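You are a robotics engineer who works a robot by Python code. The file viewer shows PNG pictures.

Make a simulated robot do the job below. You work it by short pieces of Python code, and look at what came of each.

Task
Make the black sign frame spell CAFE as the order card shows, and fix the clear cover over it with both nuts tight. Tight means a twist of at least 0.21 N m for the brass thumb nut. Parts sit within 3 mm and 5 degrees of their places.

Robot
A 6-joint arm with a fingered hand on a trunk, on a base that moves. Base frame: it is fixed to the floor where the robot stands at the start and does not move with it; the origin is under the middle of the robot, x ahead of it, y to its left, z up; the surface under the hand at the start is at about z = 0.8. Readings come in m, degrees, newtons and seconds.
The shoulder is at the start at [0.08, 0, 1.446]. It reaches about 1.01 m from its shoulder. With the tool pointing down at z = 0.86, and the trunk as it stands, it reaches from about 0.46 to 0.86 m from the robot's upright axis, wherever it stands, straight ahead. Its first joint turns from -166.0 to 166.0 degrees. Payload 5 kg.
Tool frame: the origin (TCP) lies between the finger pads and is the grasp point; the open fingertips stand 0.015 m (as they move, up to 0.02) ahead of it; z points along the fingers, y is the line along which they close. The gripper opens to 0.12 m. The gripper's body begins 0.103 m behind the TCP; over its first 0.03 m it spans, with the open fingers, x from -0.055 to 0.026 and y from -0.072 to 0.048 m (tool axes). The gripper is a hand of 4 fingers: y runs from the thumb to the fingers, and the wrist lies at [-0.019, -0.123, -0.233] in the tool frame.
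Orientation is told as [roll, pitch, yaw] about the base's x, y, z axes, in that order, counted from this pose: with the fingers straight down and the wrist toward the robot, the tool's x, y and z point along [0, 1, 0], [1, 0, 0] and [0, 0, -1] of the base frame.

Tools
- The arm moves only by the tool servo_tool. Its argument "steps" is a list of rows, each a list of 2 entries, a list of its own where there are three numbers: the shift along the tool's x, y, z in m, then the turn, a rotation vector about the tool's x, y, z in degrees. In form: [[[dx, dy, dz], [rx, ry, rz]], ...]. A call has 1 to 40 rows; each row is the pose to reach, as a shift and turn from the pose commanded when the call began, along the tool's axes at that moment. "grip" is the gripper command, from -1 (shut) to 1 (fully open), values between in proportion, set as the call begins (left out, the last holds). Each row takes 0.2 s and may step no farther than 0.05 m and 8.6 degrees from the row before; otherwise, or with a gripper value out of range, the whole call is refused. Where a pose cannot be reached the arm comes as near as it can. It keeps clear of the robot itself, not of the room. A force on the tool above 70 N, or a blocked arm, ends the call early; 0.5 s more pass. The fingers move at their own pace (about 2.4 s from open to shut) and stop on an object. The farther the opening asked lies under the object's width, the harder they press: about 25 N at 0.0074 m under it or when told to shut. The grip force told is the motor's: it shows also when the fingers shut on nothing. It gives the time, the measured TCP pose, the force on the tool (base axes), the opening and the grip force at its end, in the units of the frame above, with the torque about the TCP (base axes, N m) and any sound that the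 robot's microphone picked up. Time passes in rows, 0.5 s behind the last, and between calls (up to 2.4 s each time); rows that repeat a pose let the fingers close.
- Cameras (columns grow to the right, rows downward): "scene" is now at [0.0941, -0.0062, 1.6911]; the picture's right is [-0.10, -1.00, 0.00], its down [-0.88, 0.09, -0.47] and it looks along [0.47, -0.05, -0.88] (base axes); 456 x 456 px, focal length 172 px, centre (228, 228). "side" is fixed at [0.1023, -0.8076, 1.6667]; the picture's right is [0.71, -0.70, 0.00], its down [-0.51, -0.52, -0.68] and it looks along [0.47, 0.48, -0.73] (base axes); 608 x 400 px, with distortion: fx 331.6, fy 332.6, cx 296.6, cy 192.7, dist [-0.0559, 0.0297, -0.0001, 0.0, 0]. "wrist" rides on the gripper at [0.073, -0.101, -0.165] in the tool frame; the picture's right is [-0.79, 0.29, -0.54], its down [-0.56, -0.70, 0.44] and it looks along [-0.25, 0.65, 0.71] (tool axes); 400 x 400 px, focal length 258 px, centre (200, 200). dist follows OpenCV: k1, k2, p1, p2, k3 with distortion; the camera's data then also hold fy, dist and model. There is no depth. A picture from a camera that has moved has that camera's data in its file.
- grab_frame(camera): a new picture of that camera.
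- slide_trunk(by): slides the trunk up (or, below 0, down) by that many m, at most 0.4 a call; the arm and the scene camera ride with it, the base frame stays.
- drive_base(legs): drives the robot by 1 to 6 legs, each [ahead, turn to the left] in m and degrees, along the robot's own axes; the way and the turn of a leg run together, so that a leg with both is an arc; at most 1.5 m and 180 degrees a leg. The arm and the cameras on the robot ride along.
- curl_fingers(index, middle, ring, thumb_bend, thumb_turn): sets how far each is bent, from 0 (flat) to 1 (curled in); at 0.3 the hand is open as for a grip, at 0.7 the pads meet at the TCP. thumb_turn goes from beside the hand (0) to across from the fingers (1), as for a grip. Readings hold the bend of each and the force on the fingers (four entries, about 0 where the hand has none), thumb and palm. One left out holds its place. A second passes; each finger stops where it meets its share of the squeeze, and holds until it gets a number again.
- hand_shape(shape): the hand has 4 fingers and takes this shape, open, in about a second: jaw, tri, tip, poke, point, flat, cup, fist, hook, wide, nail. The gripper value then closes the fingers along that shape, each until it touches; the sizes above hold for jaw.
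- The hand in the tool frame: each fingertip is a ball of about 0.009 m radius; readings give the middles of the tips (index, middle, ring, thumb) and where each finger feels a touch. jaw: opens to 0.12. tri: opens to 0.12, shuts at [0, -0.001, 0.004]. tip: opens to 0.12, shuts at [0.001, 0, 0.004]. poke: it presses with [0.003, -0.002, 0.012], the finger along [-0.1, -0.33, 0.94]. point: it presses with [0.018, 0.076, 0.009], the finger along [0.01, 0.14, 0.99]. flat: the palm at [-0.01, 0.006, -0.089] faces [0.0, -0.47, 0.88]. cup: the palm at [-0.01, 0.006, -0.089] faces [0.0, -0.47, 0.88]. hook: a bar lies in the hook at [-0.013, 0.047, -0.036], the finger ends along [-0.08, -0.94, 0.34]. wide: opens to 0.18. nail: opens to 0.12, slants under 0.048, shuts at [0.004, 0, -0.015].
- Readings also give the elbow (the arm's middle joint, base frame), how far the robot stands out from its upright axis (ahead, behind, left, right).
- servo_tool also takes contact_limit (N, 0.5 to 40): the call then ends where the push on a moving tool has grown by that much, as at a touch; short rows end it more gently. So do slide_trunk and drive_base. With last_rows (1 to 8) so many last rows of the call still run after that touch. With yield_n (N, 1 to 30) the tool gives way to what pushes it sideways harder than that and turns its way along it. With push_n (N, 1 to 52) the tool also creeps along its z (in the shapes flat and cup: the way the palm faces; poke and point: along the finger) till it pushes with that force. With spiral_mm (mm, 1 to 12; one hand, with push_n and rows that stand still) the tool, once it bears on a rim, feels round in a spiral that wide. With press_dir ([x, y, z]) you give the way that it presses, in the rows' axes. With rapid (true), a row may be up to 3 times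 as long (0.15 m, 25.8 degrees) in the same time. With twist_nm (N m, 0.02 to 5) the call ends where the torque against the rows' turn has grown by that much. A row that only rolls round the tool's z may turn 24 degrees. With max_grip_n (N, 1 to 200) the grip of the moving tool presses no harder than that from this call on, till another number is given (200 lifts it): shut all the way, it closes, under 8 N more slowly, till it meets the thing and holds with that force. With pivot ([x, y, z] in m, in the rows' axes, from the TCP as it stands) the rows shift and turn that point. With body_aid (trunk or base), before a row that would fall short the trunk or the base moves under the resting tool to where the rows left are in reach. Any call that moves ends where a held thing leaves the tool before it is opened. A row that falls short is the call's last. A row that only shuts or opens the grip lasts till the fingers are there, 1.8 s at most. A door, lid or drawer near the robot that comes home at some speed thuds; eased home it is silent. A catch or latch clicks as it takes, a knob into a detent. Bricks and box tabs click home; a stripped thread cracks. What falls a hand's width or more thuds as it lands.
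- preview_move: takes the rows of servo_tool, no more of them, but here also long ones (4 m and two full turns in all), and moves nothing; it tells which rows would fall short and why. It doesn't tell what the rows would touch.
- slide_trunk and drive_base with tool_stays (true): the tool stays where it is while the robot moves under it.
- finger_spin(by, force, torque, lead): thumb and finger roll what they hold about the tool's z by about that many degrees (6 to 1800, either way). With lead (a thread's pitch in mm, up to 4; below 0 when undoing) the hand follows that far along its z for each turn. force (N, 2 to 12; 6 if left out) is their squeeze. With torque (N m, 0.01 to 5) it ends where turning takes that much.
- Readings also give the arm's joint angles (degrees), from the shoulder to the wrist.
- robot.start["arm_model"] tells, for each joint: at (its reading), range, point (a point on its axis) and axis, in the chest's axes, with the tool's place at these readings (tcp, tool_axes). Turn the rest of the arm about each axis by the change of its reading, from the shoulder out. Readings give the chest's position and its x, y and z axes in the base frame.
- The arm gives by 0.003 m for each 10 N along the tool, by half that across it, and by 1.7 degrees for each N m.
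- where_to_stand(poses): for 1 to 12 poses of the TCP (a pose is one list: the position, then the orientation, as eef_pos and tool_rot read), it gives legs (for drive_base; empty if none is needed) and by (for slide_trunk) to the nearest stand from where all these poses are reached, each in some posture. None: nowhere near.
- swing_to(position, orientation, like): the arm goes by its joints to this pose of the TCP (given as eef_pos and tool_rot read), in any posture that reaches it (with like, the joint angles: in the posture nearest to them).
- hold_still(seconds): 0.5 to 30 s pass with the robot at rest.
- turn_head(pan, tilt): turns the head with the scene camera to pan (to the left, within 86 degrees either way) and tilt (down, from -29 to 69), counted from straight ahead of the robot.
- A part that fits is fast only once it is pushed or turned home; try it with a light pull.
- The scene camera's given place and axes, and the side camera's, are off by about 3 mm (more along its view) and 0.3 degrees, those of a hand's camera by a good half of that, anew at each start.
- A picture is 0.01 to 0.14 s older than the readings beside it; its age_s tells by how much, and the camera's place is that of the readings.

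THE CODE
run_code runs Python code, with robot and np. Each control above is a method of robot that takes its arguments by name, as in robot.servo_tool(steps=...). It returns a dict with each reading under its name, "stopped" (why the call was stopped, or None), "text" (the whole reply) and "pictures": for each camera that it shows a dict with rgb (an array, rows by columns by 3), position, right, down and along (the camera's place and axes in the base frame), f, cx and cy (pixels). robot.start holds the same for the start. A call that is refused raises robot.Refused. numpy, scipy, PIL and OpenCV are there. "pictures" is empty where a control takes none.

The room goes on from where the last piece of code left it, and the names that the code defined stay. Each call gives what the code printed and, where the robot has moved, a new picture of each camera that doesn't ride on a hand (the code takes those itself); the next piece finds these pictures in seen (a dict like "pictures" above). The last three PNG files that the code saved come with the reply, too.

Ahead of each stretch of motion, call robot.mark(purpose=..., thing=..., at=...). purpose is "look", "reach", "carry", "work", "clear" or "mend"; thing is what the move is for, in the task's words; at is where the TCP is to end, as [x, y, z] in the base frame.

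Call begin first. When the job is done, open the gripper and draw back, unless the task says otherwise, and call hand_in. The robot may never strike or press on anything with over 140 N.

Request:
begin()

```text
The code runs in /workdir/runs/start0.
time_s: 0.0
eef_pos: [0.4751, 0.3609, 1.0429]
tool_rot: [0.1, 0.0, -0.1]
force: [-0.3, -0.9, -0.5]
torque: [0.02, 0.0, 0.0]
gripper_width: 0.1195
grip_force: 0.2
shape: jaw
bend: [0.3, 0.3, 0.3, 0.3, 0.97]
finger forces: [0.1, 0.0, 0.1, 0.1, 0.1, 0.0]
fingertips: [[0.008, 0.0682, 0.0039], [-0.0135, 0.0686, 0.0049], [-0.036, 0.069, -0.0001], [0.0001, -0.0692, 0.0027]]
joint angles: [-51.4, 17.9, 0.0, 115.6, -29.3, -106.1, 36.3]
elbow: [0.1795, 0.127, 1.0685]
trunk travel left (down, up): [-0.725, 0.115]
robot x, y, heading: [0.0024, 0.0028, 0.1]
stands out: [0.567, 0.296, 0.451, 0.338]
chest position: [0.0008, 0.0001, 1.4472]
chest axes: [[1.0, 0.0, -0.0001], [0.0, 1.0, -0.0001], [0.0001, 0.0001, 1.0]]
head pan, tilt: [-5.6, 62.0]
at 0 s; pictures: scene, side
```

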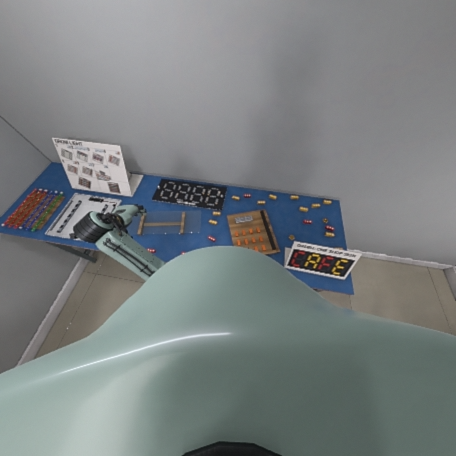

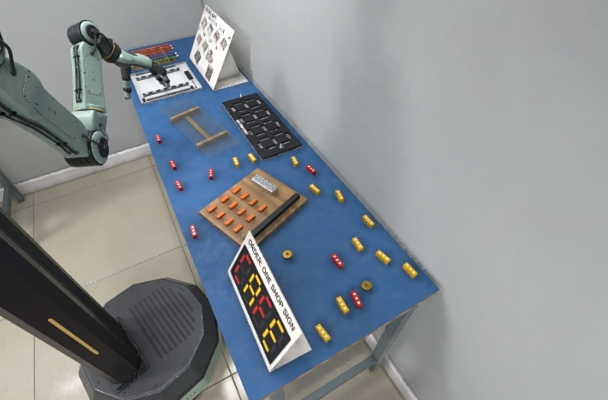

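```python
from PIL import Image
import cv2, json
print(robot.start.keys())
print(robot.start['text'])
print(robot.start['arm_model'])
for k,v in robot.start['pictures'].items():
    print(k,{a:b for a,b in v.items() if a!='rgb'})
def save(img,name,box=None,s=3):
    if isinstance(img,dict): img=img['rgb']
    im=Image.fromarray(np.asarray(img).astype(np.uint8))
    if box: im=im.crop(box)
    im=im.resize((int(im.width*s),int(im.height*s)),Image.LANCZOS)
    im.save(name)
P=robot.start['pictures']
save(P['scene'],'a.png',(0,120,380,310),4)
save(P['side'],'b.png',(110,0,450,400),3.5)
r=robot.grab_frame(camera='wrist')
print(r.keys(), r['text'])
save(r['pictures']['wrist'],'c.png',None,2.5)
```

```text
dict_keys(['stopped', 'text', 'time_s', 'eef_pos', 'tool_rot', 'force', 'torque', 'gripper_width', 'grip_force', 'shape', 'bend', 'finger forces', 'fingertips', 'joint angles', 'elbow', 'trunk travel left (down, up)', 'robot x, y, heading', 'stands out', 'chest position', 'chest axes', 'head pan, tilt', 'pictures', 'arm_model'])
time_s: 0.0
eef_pos: [0.4751, 0.3609, 1.0429]
tool_rot: [0.1, 0.0, -0.1]
force: [-0.3, -0.9, -0.5]
torque: [0.02, 0.0, 0.0]
gripper_width: 0.1195
grip_force: 0.2
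shape: jaw
bend: [0.3, 0.3, 0.3, 0.3, 0.97]
finger forces: [0.1, 0.0, 0.1, 0.1, 0.1, 0.0]
fingertips: [[0.008, 0.0682, 0.0039], [-0.0135, 0.0686, 0.0049], [-0.036, 0.069, -0.0001], [0.0001, -0.0692, 0.0027]]
joint angles: [-51.4, 17.9, 0.0, 115.6, -29.3, -106.1, 36.3]
elbow: [0.1795, 0.127, 1.0685]
trunk travel left (down, up): [-0.725, 0.115]
robot x, y, heading: [0.0024, 0.0028, 0.1]
stands out: [0.567, 0.296, 0.451, 0.338]
chest position: [0.0008, 0.0001, 1.4472]
chest axes: [[1.0, 0.0, -0.0001], [0.0, 1.0, -0.0001], [0.0001, 0.0001, 1.0]]
head pan, tilt: [-5.6, 62.0]
{'at': [-51.39, 17.92, 0.0, 115.6, -29.28, -106.07, 36.27], 'range': [[-164.0, 164.0], [-66.0, 124.0], [0.0, 0.0], [2.0, 147.0], [-164.0, 164.0], [-115.0, 115.0], [-172.0, 172.0]], 'point': [[0.0799, -0.0002, 0.1051], [0.0799, -0.0002, 0.0001], [0.1034, 0.0292, -0.1161], [0.1811, 0.1265, -0.3754], [0.2469, 0.209, -0.3286], [0.3515, 0.3399, -0.1694], [0.3937, 0.34, -0.2253]], 'axis': [[0.0001, 0.0001, -1.0], [0.7814, -0.624, 0.0], [0.0, 0.0, 0.0], [0.7814, -0.624, 0.0], [0.4525, 0.5666, 0.6886], [0.4714, -0.8075, 0.3547], [0.6021, 0.0008, -0.7984]], 'slides': [False, False, False, False, False, False, False], 'tcp': [0.4745, 0.3597, -0.4023], 'tool_axes': [[0.0013, 1.0, 0.0019], [1.0, -0.0013, 0.0004], [0.0004, 0.0019, -1.0]]}
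scene {'position': array([ 0.0941, -0.0062,  1.6911]), 'right': array([-9.820e-02, -9.952e-01,  1.000e-04]), 'down': array([-0.8788,  0.0867, -0.4693]), 'along': array([ 0.467 , -0.0462, -0.8831]), 'f': 171.7, 'cx': 228.0, 'cy': 228.0, 'age_s': 0.043}
wrist {'position': array([0.3736, 0.4318, 1.2078]), 'right': array([ 0.287 , -0.7905,  0.5411]), 'down': array([-0.701 , -0.5582, -0.4438]), 'along': array([ 0.6528, -0.2518, -0.7144]), 'f': 257.9, 'cx': 200.0, 'cy': 200.0, 'age_s': 0.046}
side {'position': array([ 0.1023, -0.8076,  1.6667]), 'right': array([ 0.7139, -0.7002,  0.    ]), 'down': array([-0.5146, -0.5247, -0.6782]), 'along': array([ 0.4749,  0.4842, -0.7349]), 'f': 331.6, 'cx': 296.6, 'cy': 192.7, 'fy': 332.6, 'dist': array([-0.0559,  0.0297, -0.0001,  0.    ,  0.    ]), 'model': 'radial', 'age_s': 0.094}
dict_keys(['stopped', 'text', 'taken', 'pictures']) taken
at 0 s; pictures: a.png, b.png, c.png
```

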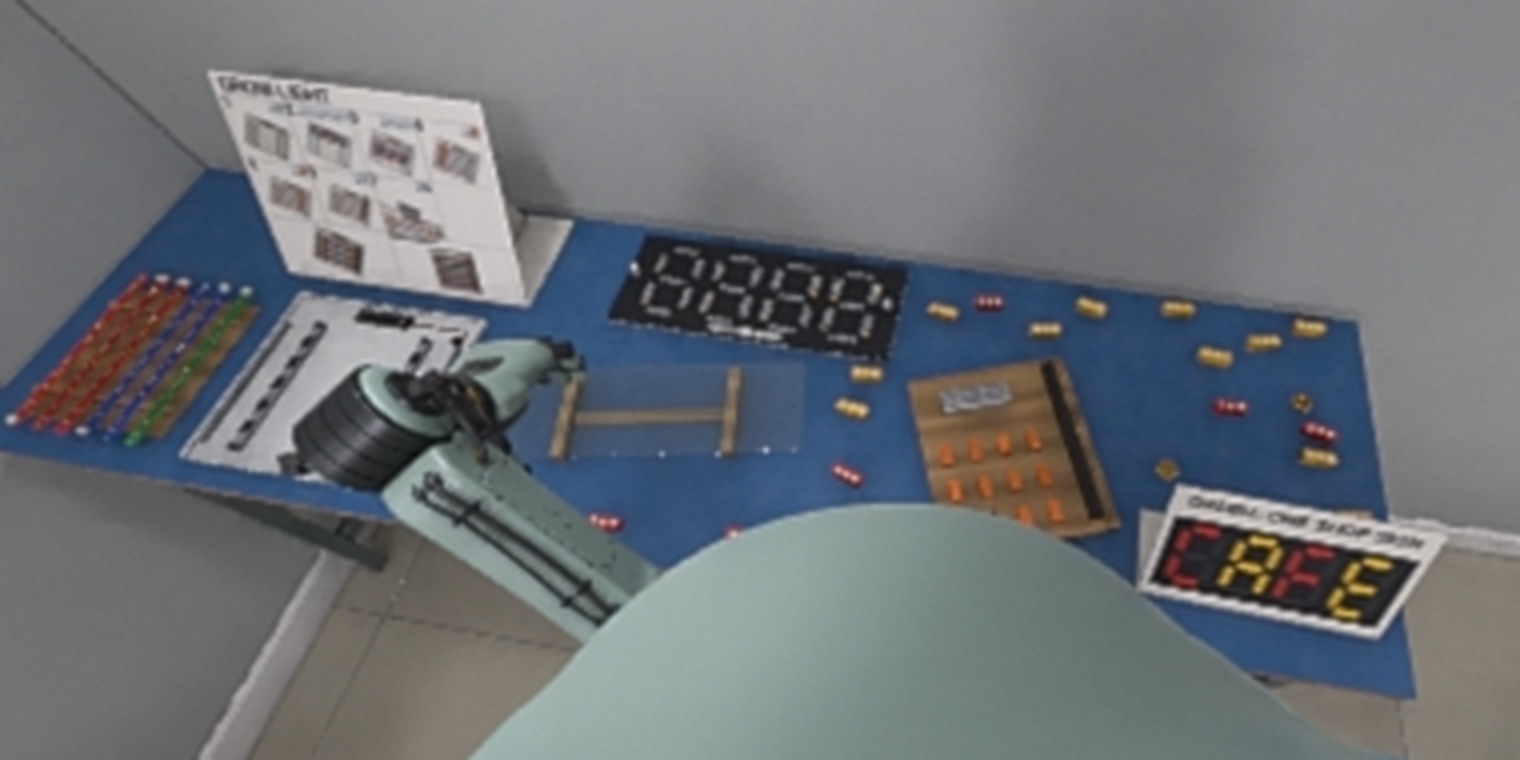

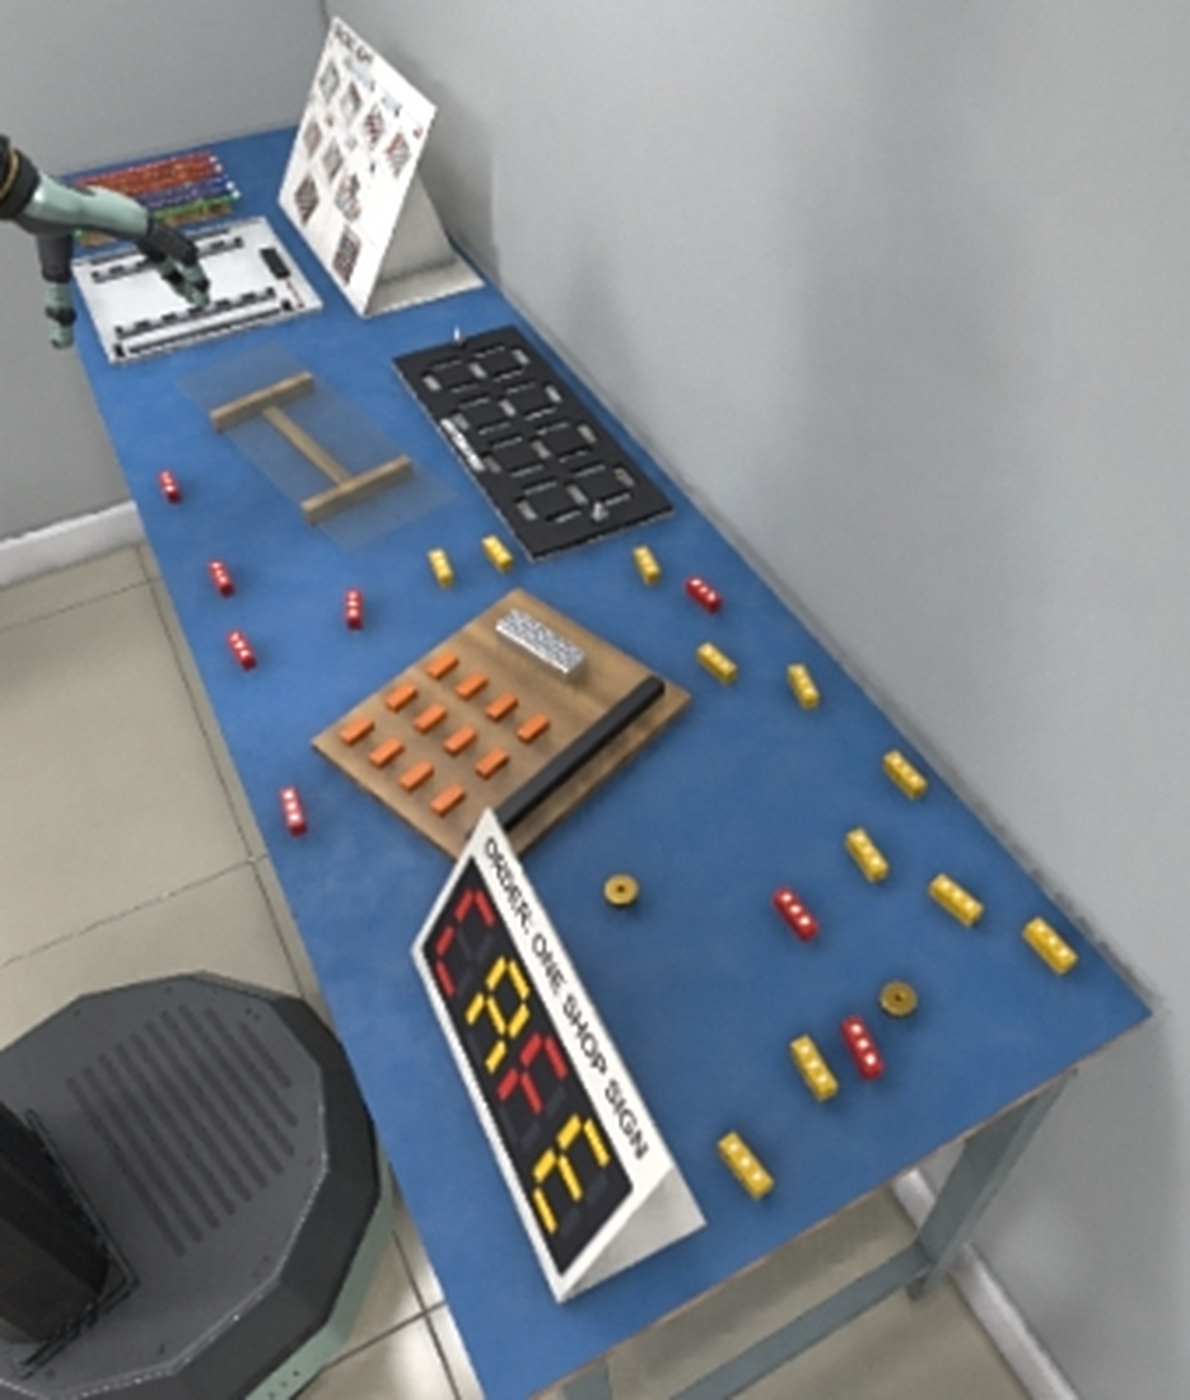

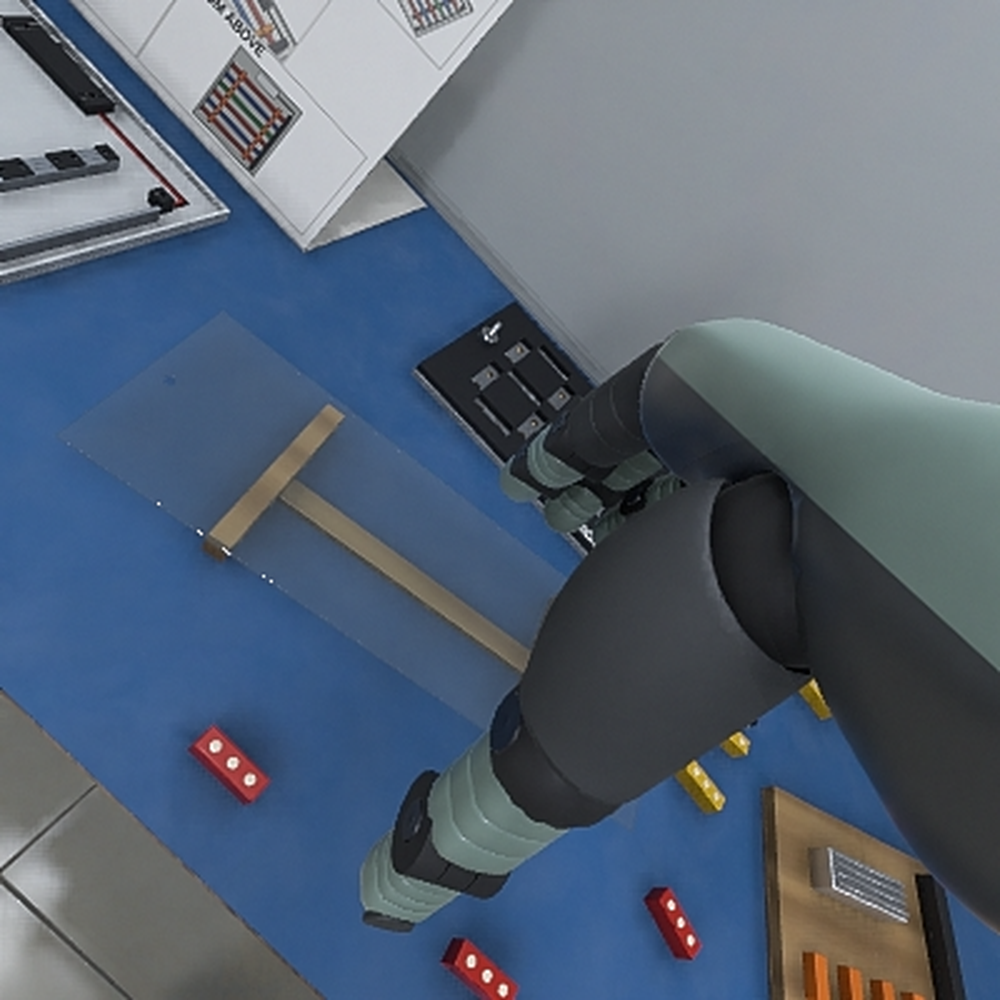

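```python
from scipy.spatial.transform import Rotation as Rot
from PIL import ImageDraw
np.set_printoptions(precision=4,suppress=True,linewidth=160)
def proj(c,Pw):
    Pw=np.asarray(Pw,float)
    d=Pw-c['position']
    X=d@c['right'];Y=d@c['down'];Z=d@c['along']
    x=X/Z;y=Y/Z
    if 'dist' in c and c['dist'] is not None:
        k1,k2,p1,p2,k3=c['dist']; r2=x*x+y*y
        f=1+k1*r2+k2*r2**2+k3*r2**3
        x,y=x*f+2*p1*x*y+p2*(r2+2*x*x), y*f+p1*(r2+2*y*y)+2*p2*x*y
    return np.stack([c['cx']+c['f']*x, c['cy']+c.get('fy',c['f'])*y],-1)
def ray(c,u,v):
    x=(u-c['cx'])/c['f'];y=(v-c['cy'])/c.get('fy',c['f'])
    if 'dist' in c and c['dist'] is not None:
        p=cv2.undistortPoints(np.array([[[x,y]]],float),np.eye(3),np.array(c['dist'],float))[0,0]; x,y=p
    d=x*np.array(c['right'])+y*np.array(c['down'])+np.array(c['along'])
    return d/np.linalg.norm(d)
def back(c,u,v,z):
    d=ray(c,u,v); return c['position']+d*(z-c['position'][2])/d[2]
def tri(obs):
    A=np.zeros((3,3));b=np.zeros(3)
    for c,u,v in obs:
        d=ray(c,u,v);M=np.eye(3)-np.outer(d,d);A+=M;b+=M@c['position']
    p=np.linalg.solve(A,b)
    return p,[float(np.linalg.norm(proj(c,p)-[u,v])) for c,u,v in obs]
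# pixel convention: continuous coords, pixel i covers [i,i+1)
def ortho(c,x0,x1,y0,y1,z,res=0.001,grid=0.05,name=None,gain=1.0,gamma=1.0):
    H=int(round((x1-x0)/res));W=int(round((y1-y0)/res))
    xs=x1-(np.arange(H)+.5)*res; ys=y1-(np.arange(W)+.5)*res
    X,Y=np.meshgrid(xs,ys,indexing='ij')
    uv=proj(c,np.stack([X,Y,np.full_like(X,z)],-1))
    im=cv2.remap(np.asarray(c['rgb']),(uv[...,0]-.5).astype(np.float32),(uv[...,1]-.5).astype(np.float32),cv2.INTER_CUBIC)
    if gain!=1 or gamma!=1: im=np.clip(255*(im/255.*gain)**gamma,0,255).astype(np.uint8)
    if name is None: return im
    I=Image.fromarray(im);D=ImageDraw.Draw(I,'RGBA')
    if grid:
        for x in np.arange(np.ceil(x0/grid)*grid,x1,grid):
            r=(x1-x)/res;D.line([(0,r),(W,r)],fill=(255,255,255,60));D.text((2,r),'%.3f'%x,fill=(0,255,0,255))
        for y in np.arange(np.ceil(y0/grid)*grid,y1,grid):
            q=(y1-y)/res;D.line([(q,0),(q,H)],fill=(255,255,255,60));D.text((q+2,2),'%.3f'%y,fill=(0,255,0,255))
    I.save(name);return I
W0=r['pictures']['wrist']
ortho(P['side'],0.3,0.95,-0.7,0.7,0.8,0.0008,name='a.png')
ortho(P['scene'],0.3,0.95,-0.7,0.7,0.8,0.0008,name='b.png')
ortho(W0,0.3,0.95,-0.1,0.7,0.8,0.0008,name='c.png')
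```

```text
at 0 s; pictures: a.png, b.png, c.png
```

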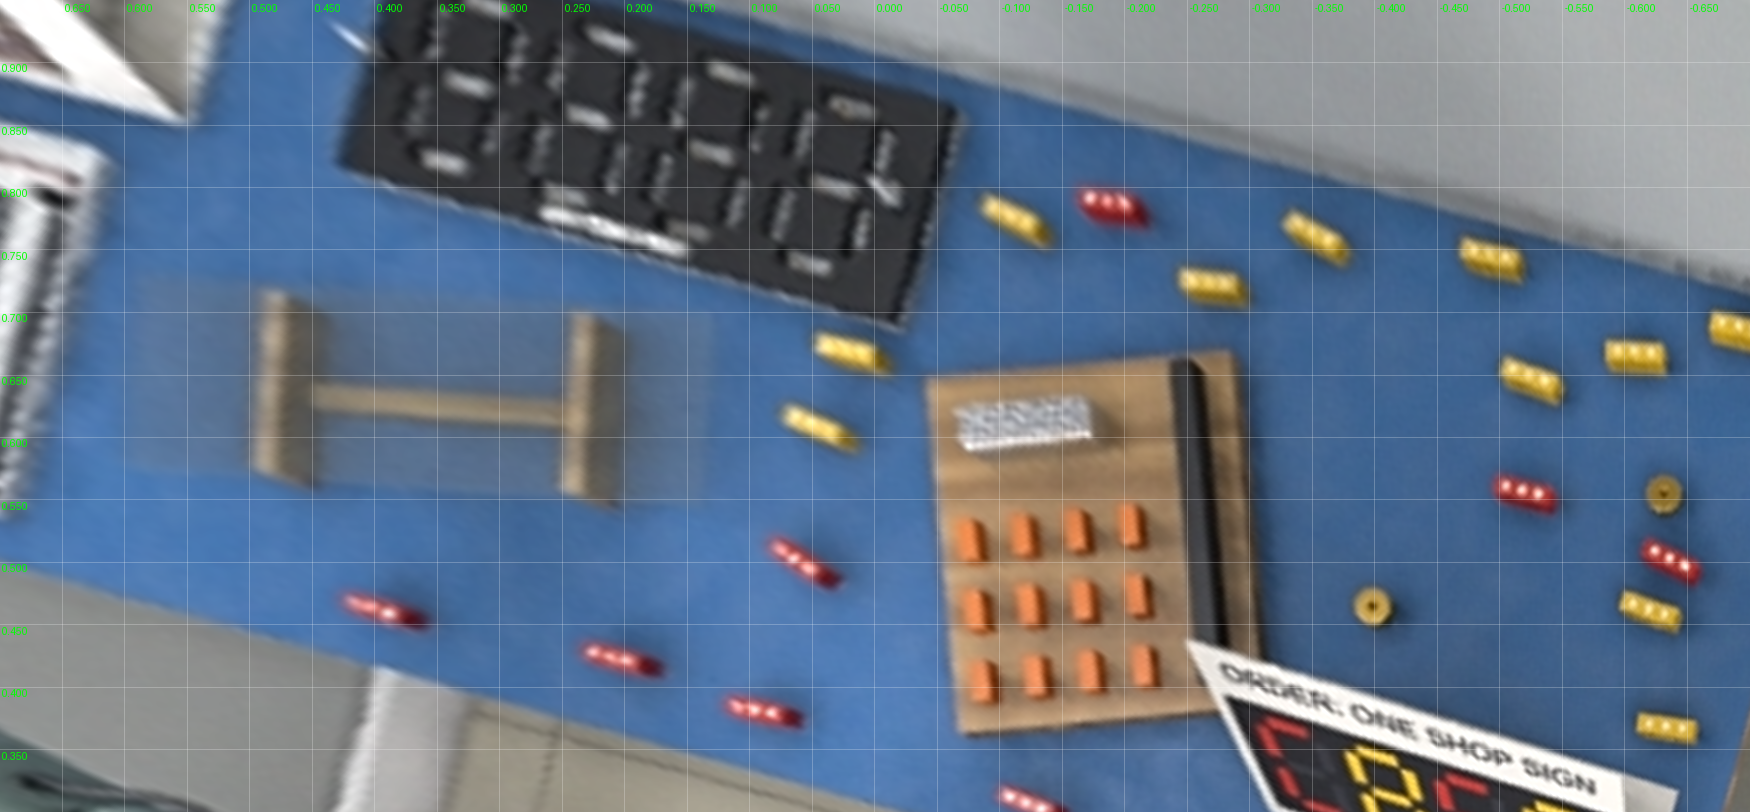

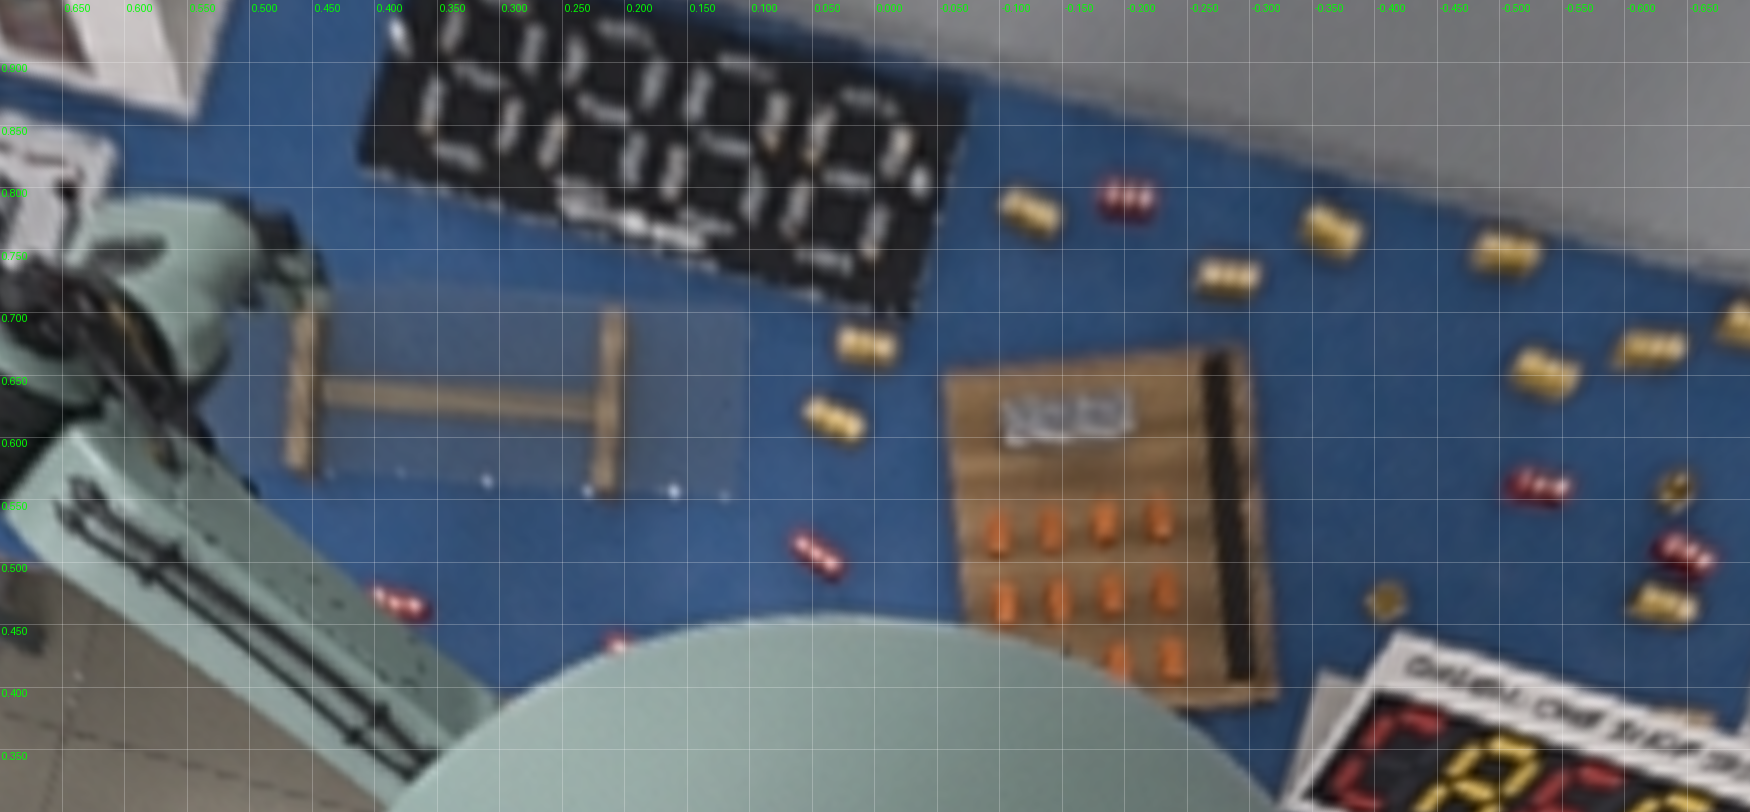

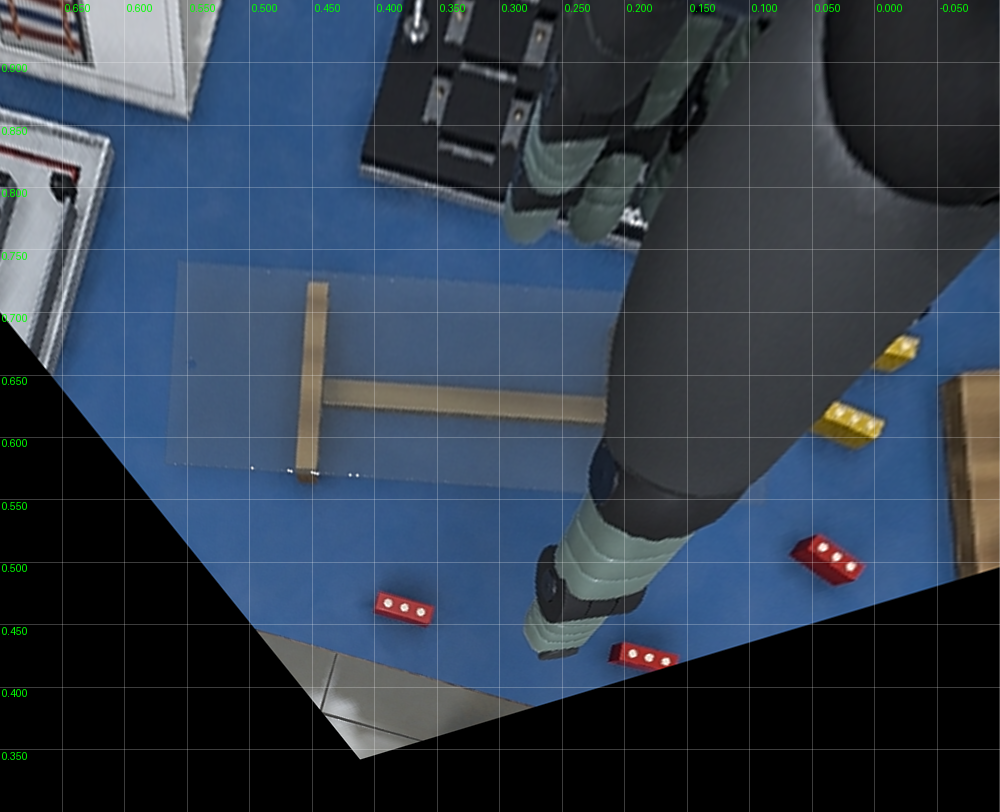

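```python
save(W0,'a.png',(150,105,250,225),10)
save(P['side'],'b.png',(205,80,325,175),12)
save(P['side'],'c.png',(215,225,325,385),8)
```

```text
at 0 s; pictures: a.png, b.png, c.png
```

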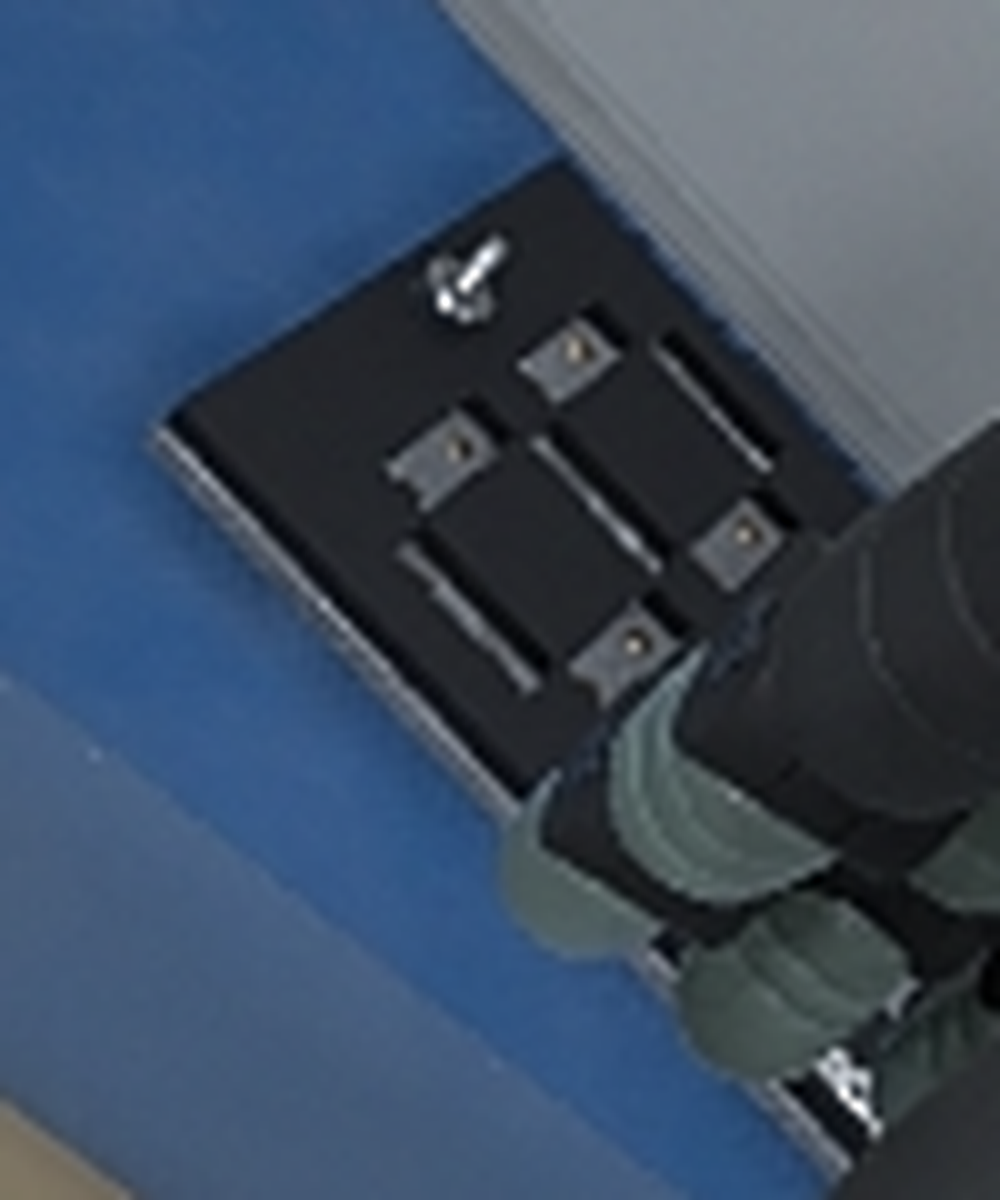

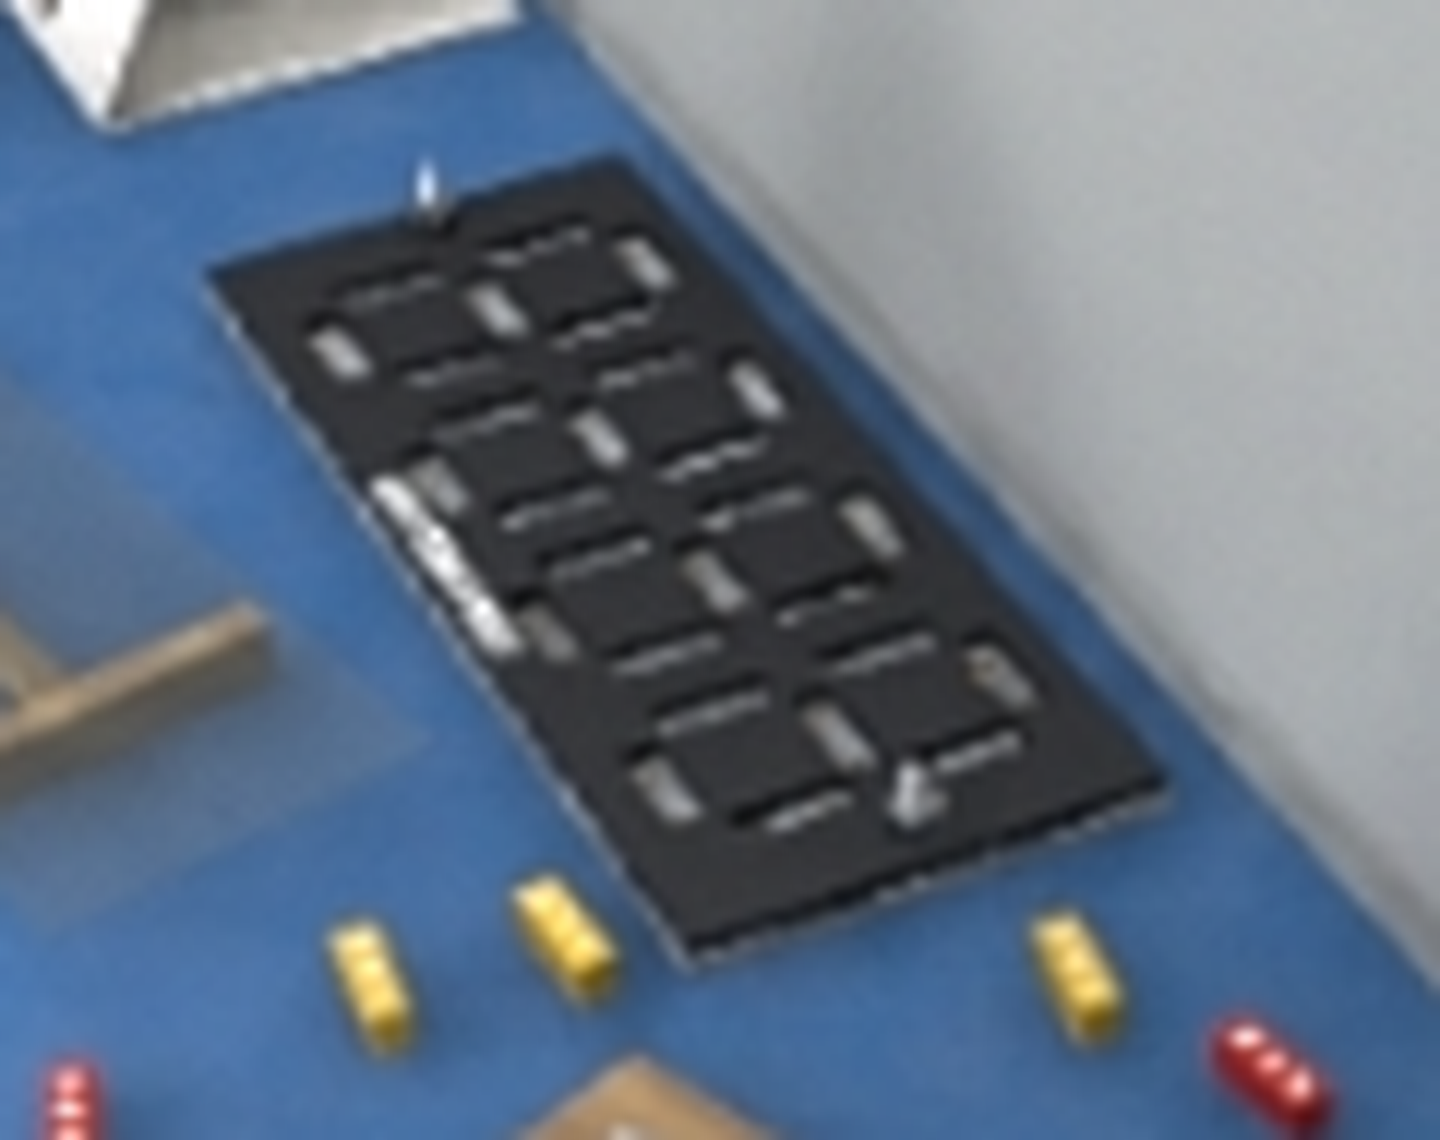

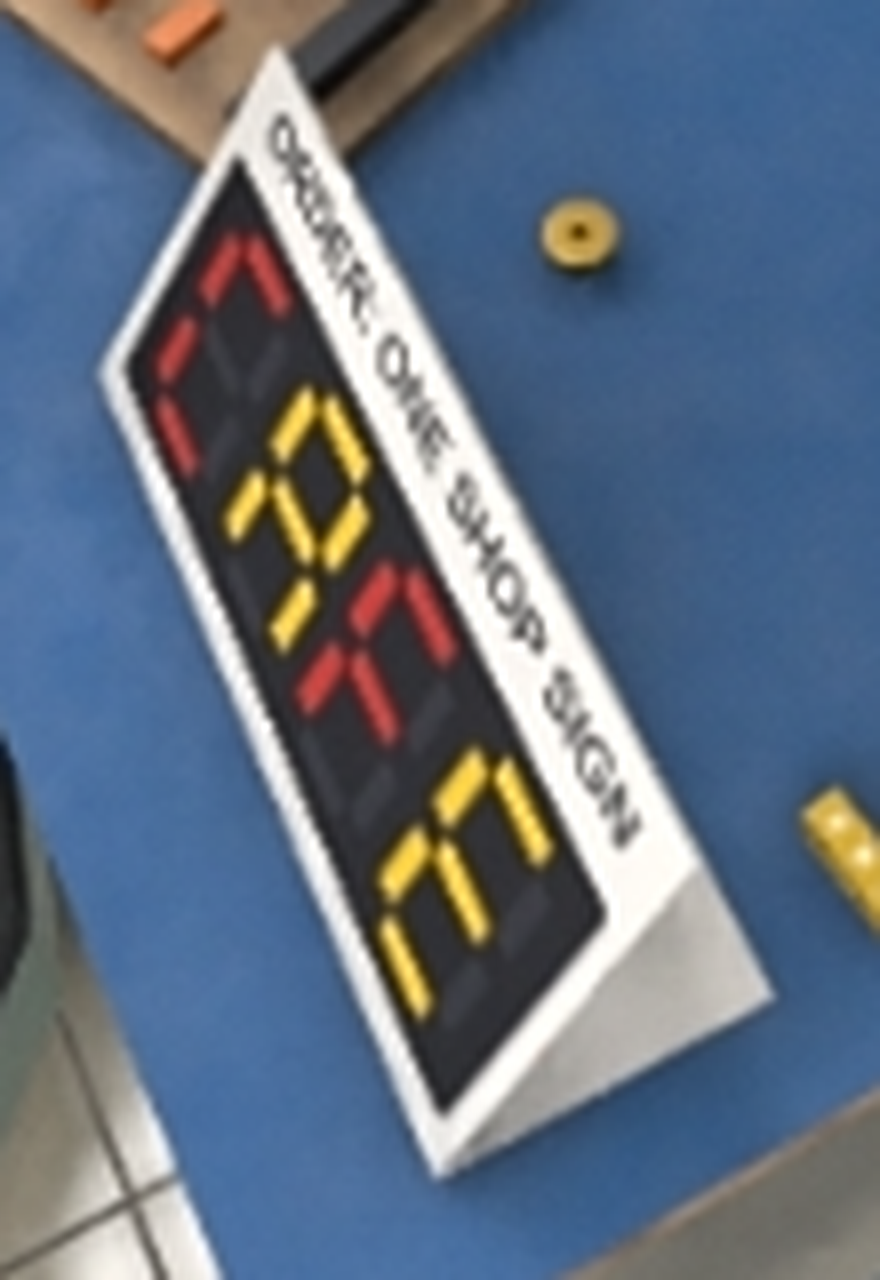

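```python
import time
S0=P['side'];C0=P['scene']
# frame near-left top corner
for nm,obs in {
 'frame NL top':[(W0,150+16.5,105+41.5),(S0,205+208/12,80+270/12)],
 'frame FL top':[(W0,150+56.5,105+15.5),(S0,205+620/12,80+152/12)],
 'stud L top':[(W0,150+49.5,105+24.2),(S0,205+427/12,80+163/12)],
 'card foot':[(W0,305/2.5,252/2.5),(S0,205+108/12,80+130/12),(C0,528/4,120+306/4)],
 'red1':[(W0,232/2.5,763/2.5),(S0,110+168/3.5,482/3.5),(C0,606/4,120+520/4)],
 'red3':[(W0,677/2.5,923/2.5),(S0,110+353/3.5,604/3.5),(C0,848/4,120+473/4)],
 'board corner':[(W0,775/2.5,787/2.5),(S0,110+518/3.5,587/3.5),(C0,908/4,120+382/4)],
 }.items():
    print(nm,*tri(obs))
AM=robot.start['arm_model']
J_AT=np.array(AM['at']);J_PT=np.array(AM['point']);J_AX=np.array(AM['axis']);J_RG=np.array(AM['range'])
T_TCP=np.array(AM['tcp']);T_AX=np.array(AM['tool_axes']).T
R0=np.array([[0,1,0],[1,0,0],[0,0,-1.]])
def RM(rpy): return Rot.from_euler('xyz',rpy,degrees=True).as_matrix()@R0
def RPY(R): return Rot.from_matrix(R@R0.T).as_euler('xyz',degrees=True)
def fk(q,full=False):
    R=np.eye(3);t=np.zeros(3);pts=[];axs=[]
    for i in range(7):
        pts.append(R@J_PT[i]+t);axs.append(R@J_AX[i])
        if i==2: continue
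        a=J_AX[i]/np.linalg.norm(J_AX[i])
        Ri=Rot.from_rotvec(a*np.radians(q[i]-J_AT[i])).as_matrix()
        t=t+R@(J_PT[i]-Ri@J_PT[i]);R=R@Ri
    if full: return R@T_TCP+t,R@T_AX,np.array(pts),np.array(axs)
    return R@T_TCP+t,R@T_AX
print(fk(np.zeros(7),True))
print(robot.where_to_stand(poses=[[0.95,0.32,0.83,0,0,-14],[0.46,0.38,0.81,0,0,-10],[0.91,0.35,0.83,0,0,76]])['text'])
```

```text
frame NL top [0.8085 0.4128 0.8122] [0.05530969457108833, 0.013952042989835427]
frame FL top [0.978  0.3626 0.8165] [0.746281832590787, 0.4129848583292783]
stud L top [0.8906 0.3722 0.8432] [0.48698498215893743, 0.2517773026670252]
card foot [0.8534 0.5465 0.8017] [0.5721383574114945, 0.48561925074920487, 0.46296384227677884]
red1 [0.4601 0.3765 0.8165] [1.8474453336705798, 0.961929226077413, 1.04790672821537]
red3 [0.4984 0.0466 0.8154] [1.2331229204185794, 0.8567355215469784, 0.7424420868049496]
board corner [ 0.6411 -0.0532  0.8141] [0.39224268362211684, 0.5635233245038959, 0.35843657527955197]
(array([ 0.0378,  0.0194, -1.007 ]), array([[ 0.    ,  0.7986, -0.6019],
       [ 1.    ,  0.    ,  0.0001],
       [ 0.0001, -0.6019, -0.7986]]), array([[ 0.0799, -0.0002,  0.1051],
       [ 0.0799, -0.0002,  0.0001],
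       [ 0.0799, -0.0002, -0.122 ],
       [ 0.1186, -0.0002, -0.4071],
       [ 0.0799, -0.0001, -0.5158],
       [ 0.0799, -0.0001, -0.747 ],
       [ 0.08  , -0.0001, -0.817 ]]), array([[ 0.0001,  0.0001, -1.    ],
       [ 0.    , -1.    , -0.0001],
       [ 0.    ,  0.    ,  0.    ],
       [ 0.    , -1.    , -0.0001],
       [-0.    ,  0.0001, -1.    ],
       [ 0.0001, -1.    , -0.0001],
       [-0.0001,  0.0001, -1.    ]]))
legs: [[0.0, 36.9], [0.375, 0.0], [0.0, -36.9]]
by: 0.0
at 0 s; pictures: scene, side
```

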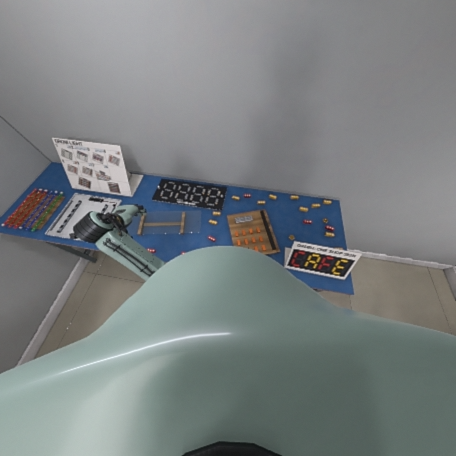

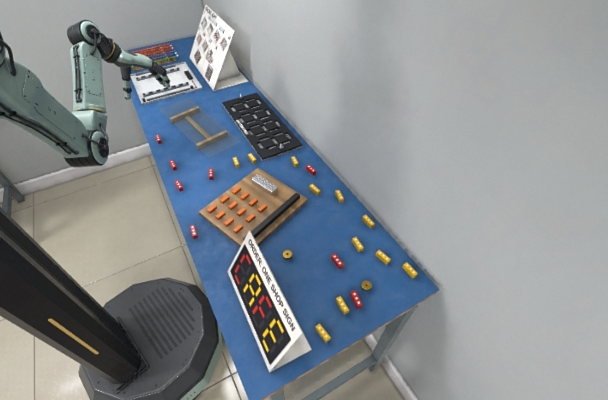

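```python
ortho(S0,0.25,0.85,-0.78,-0.05,0.816,0.0005,name='a.png')
ortho(S0,0.35,1.05,-0.15,0.6,0.813,0.0005,name='b.png')
ortho(C0,0.35,1.05,-0.15,0.6,0.813,0.0005,name='c.png')
```

```text
at 0 s; pictures: a.png, b.png, c.png
```

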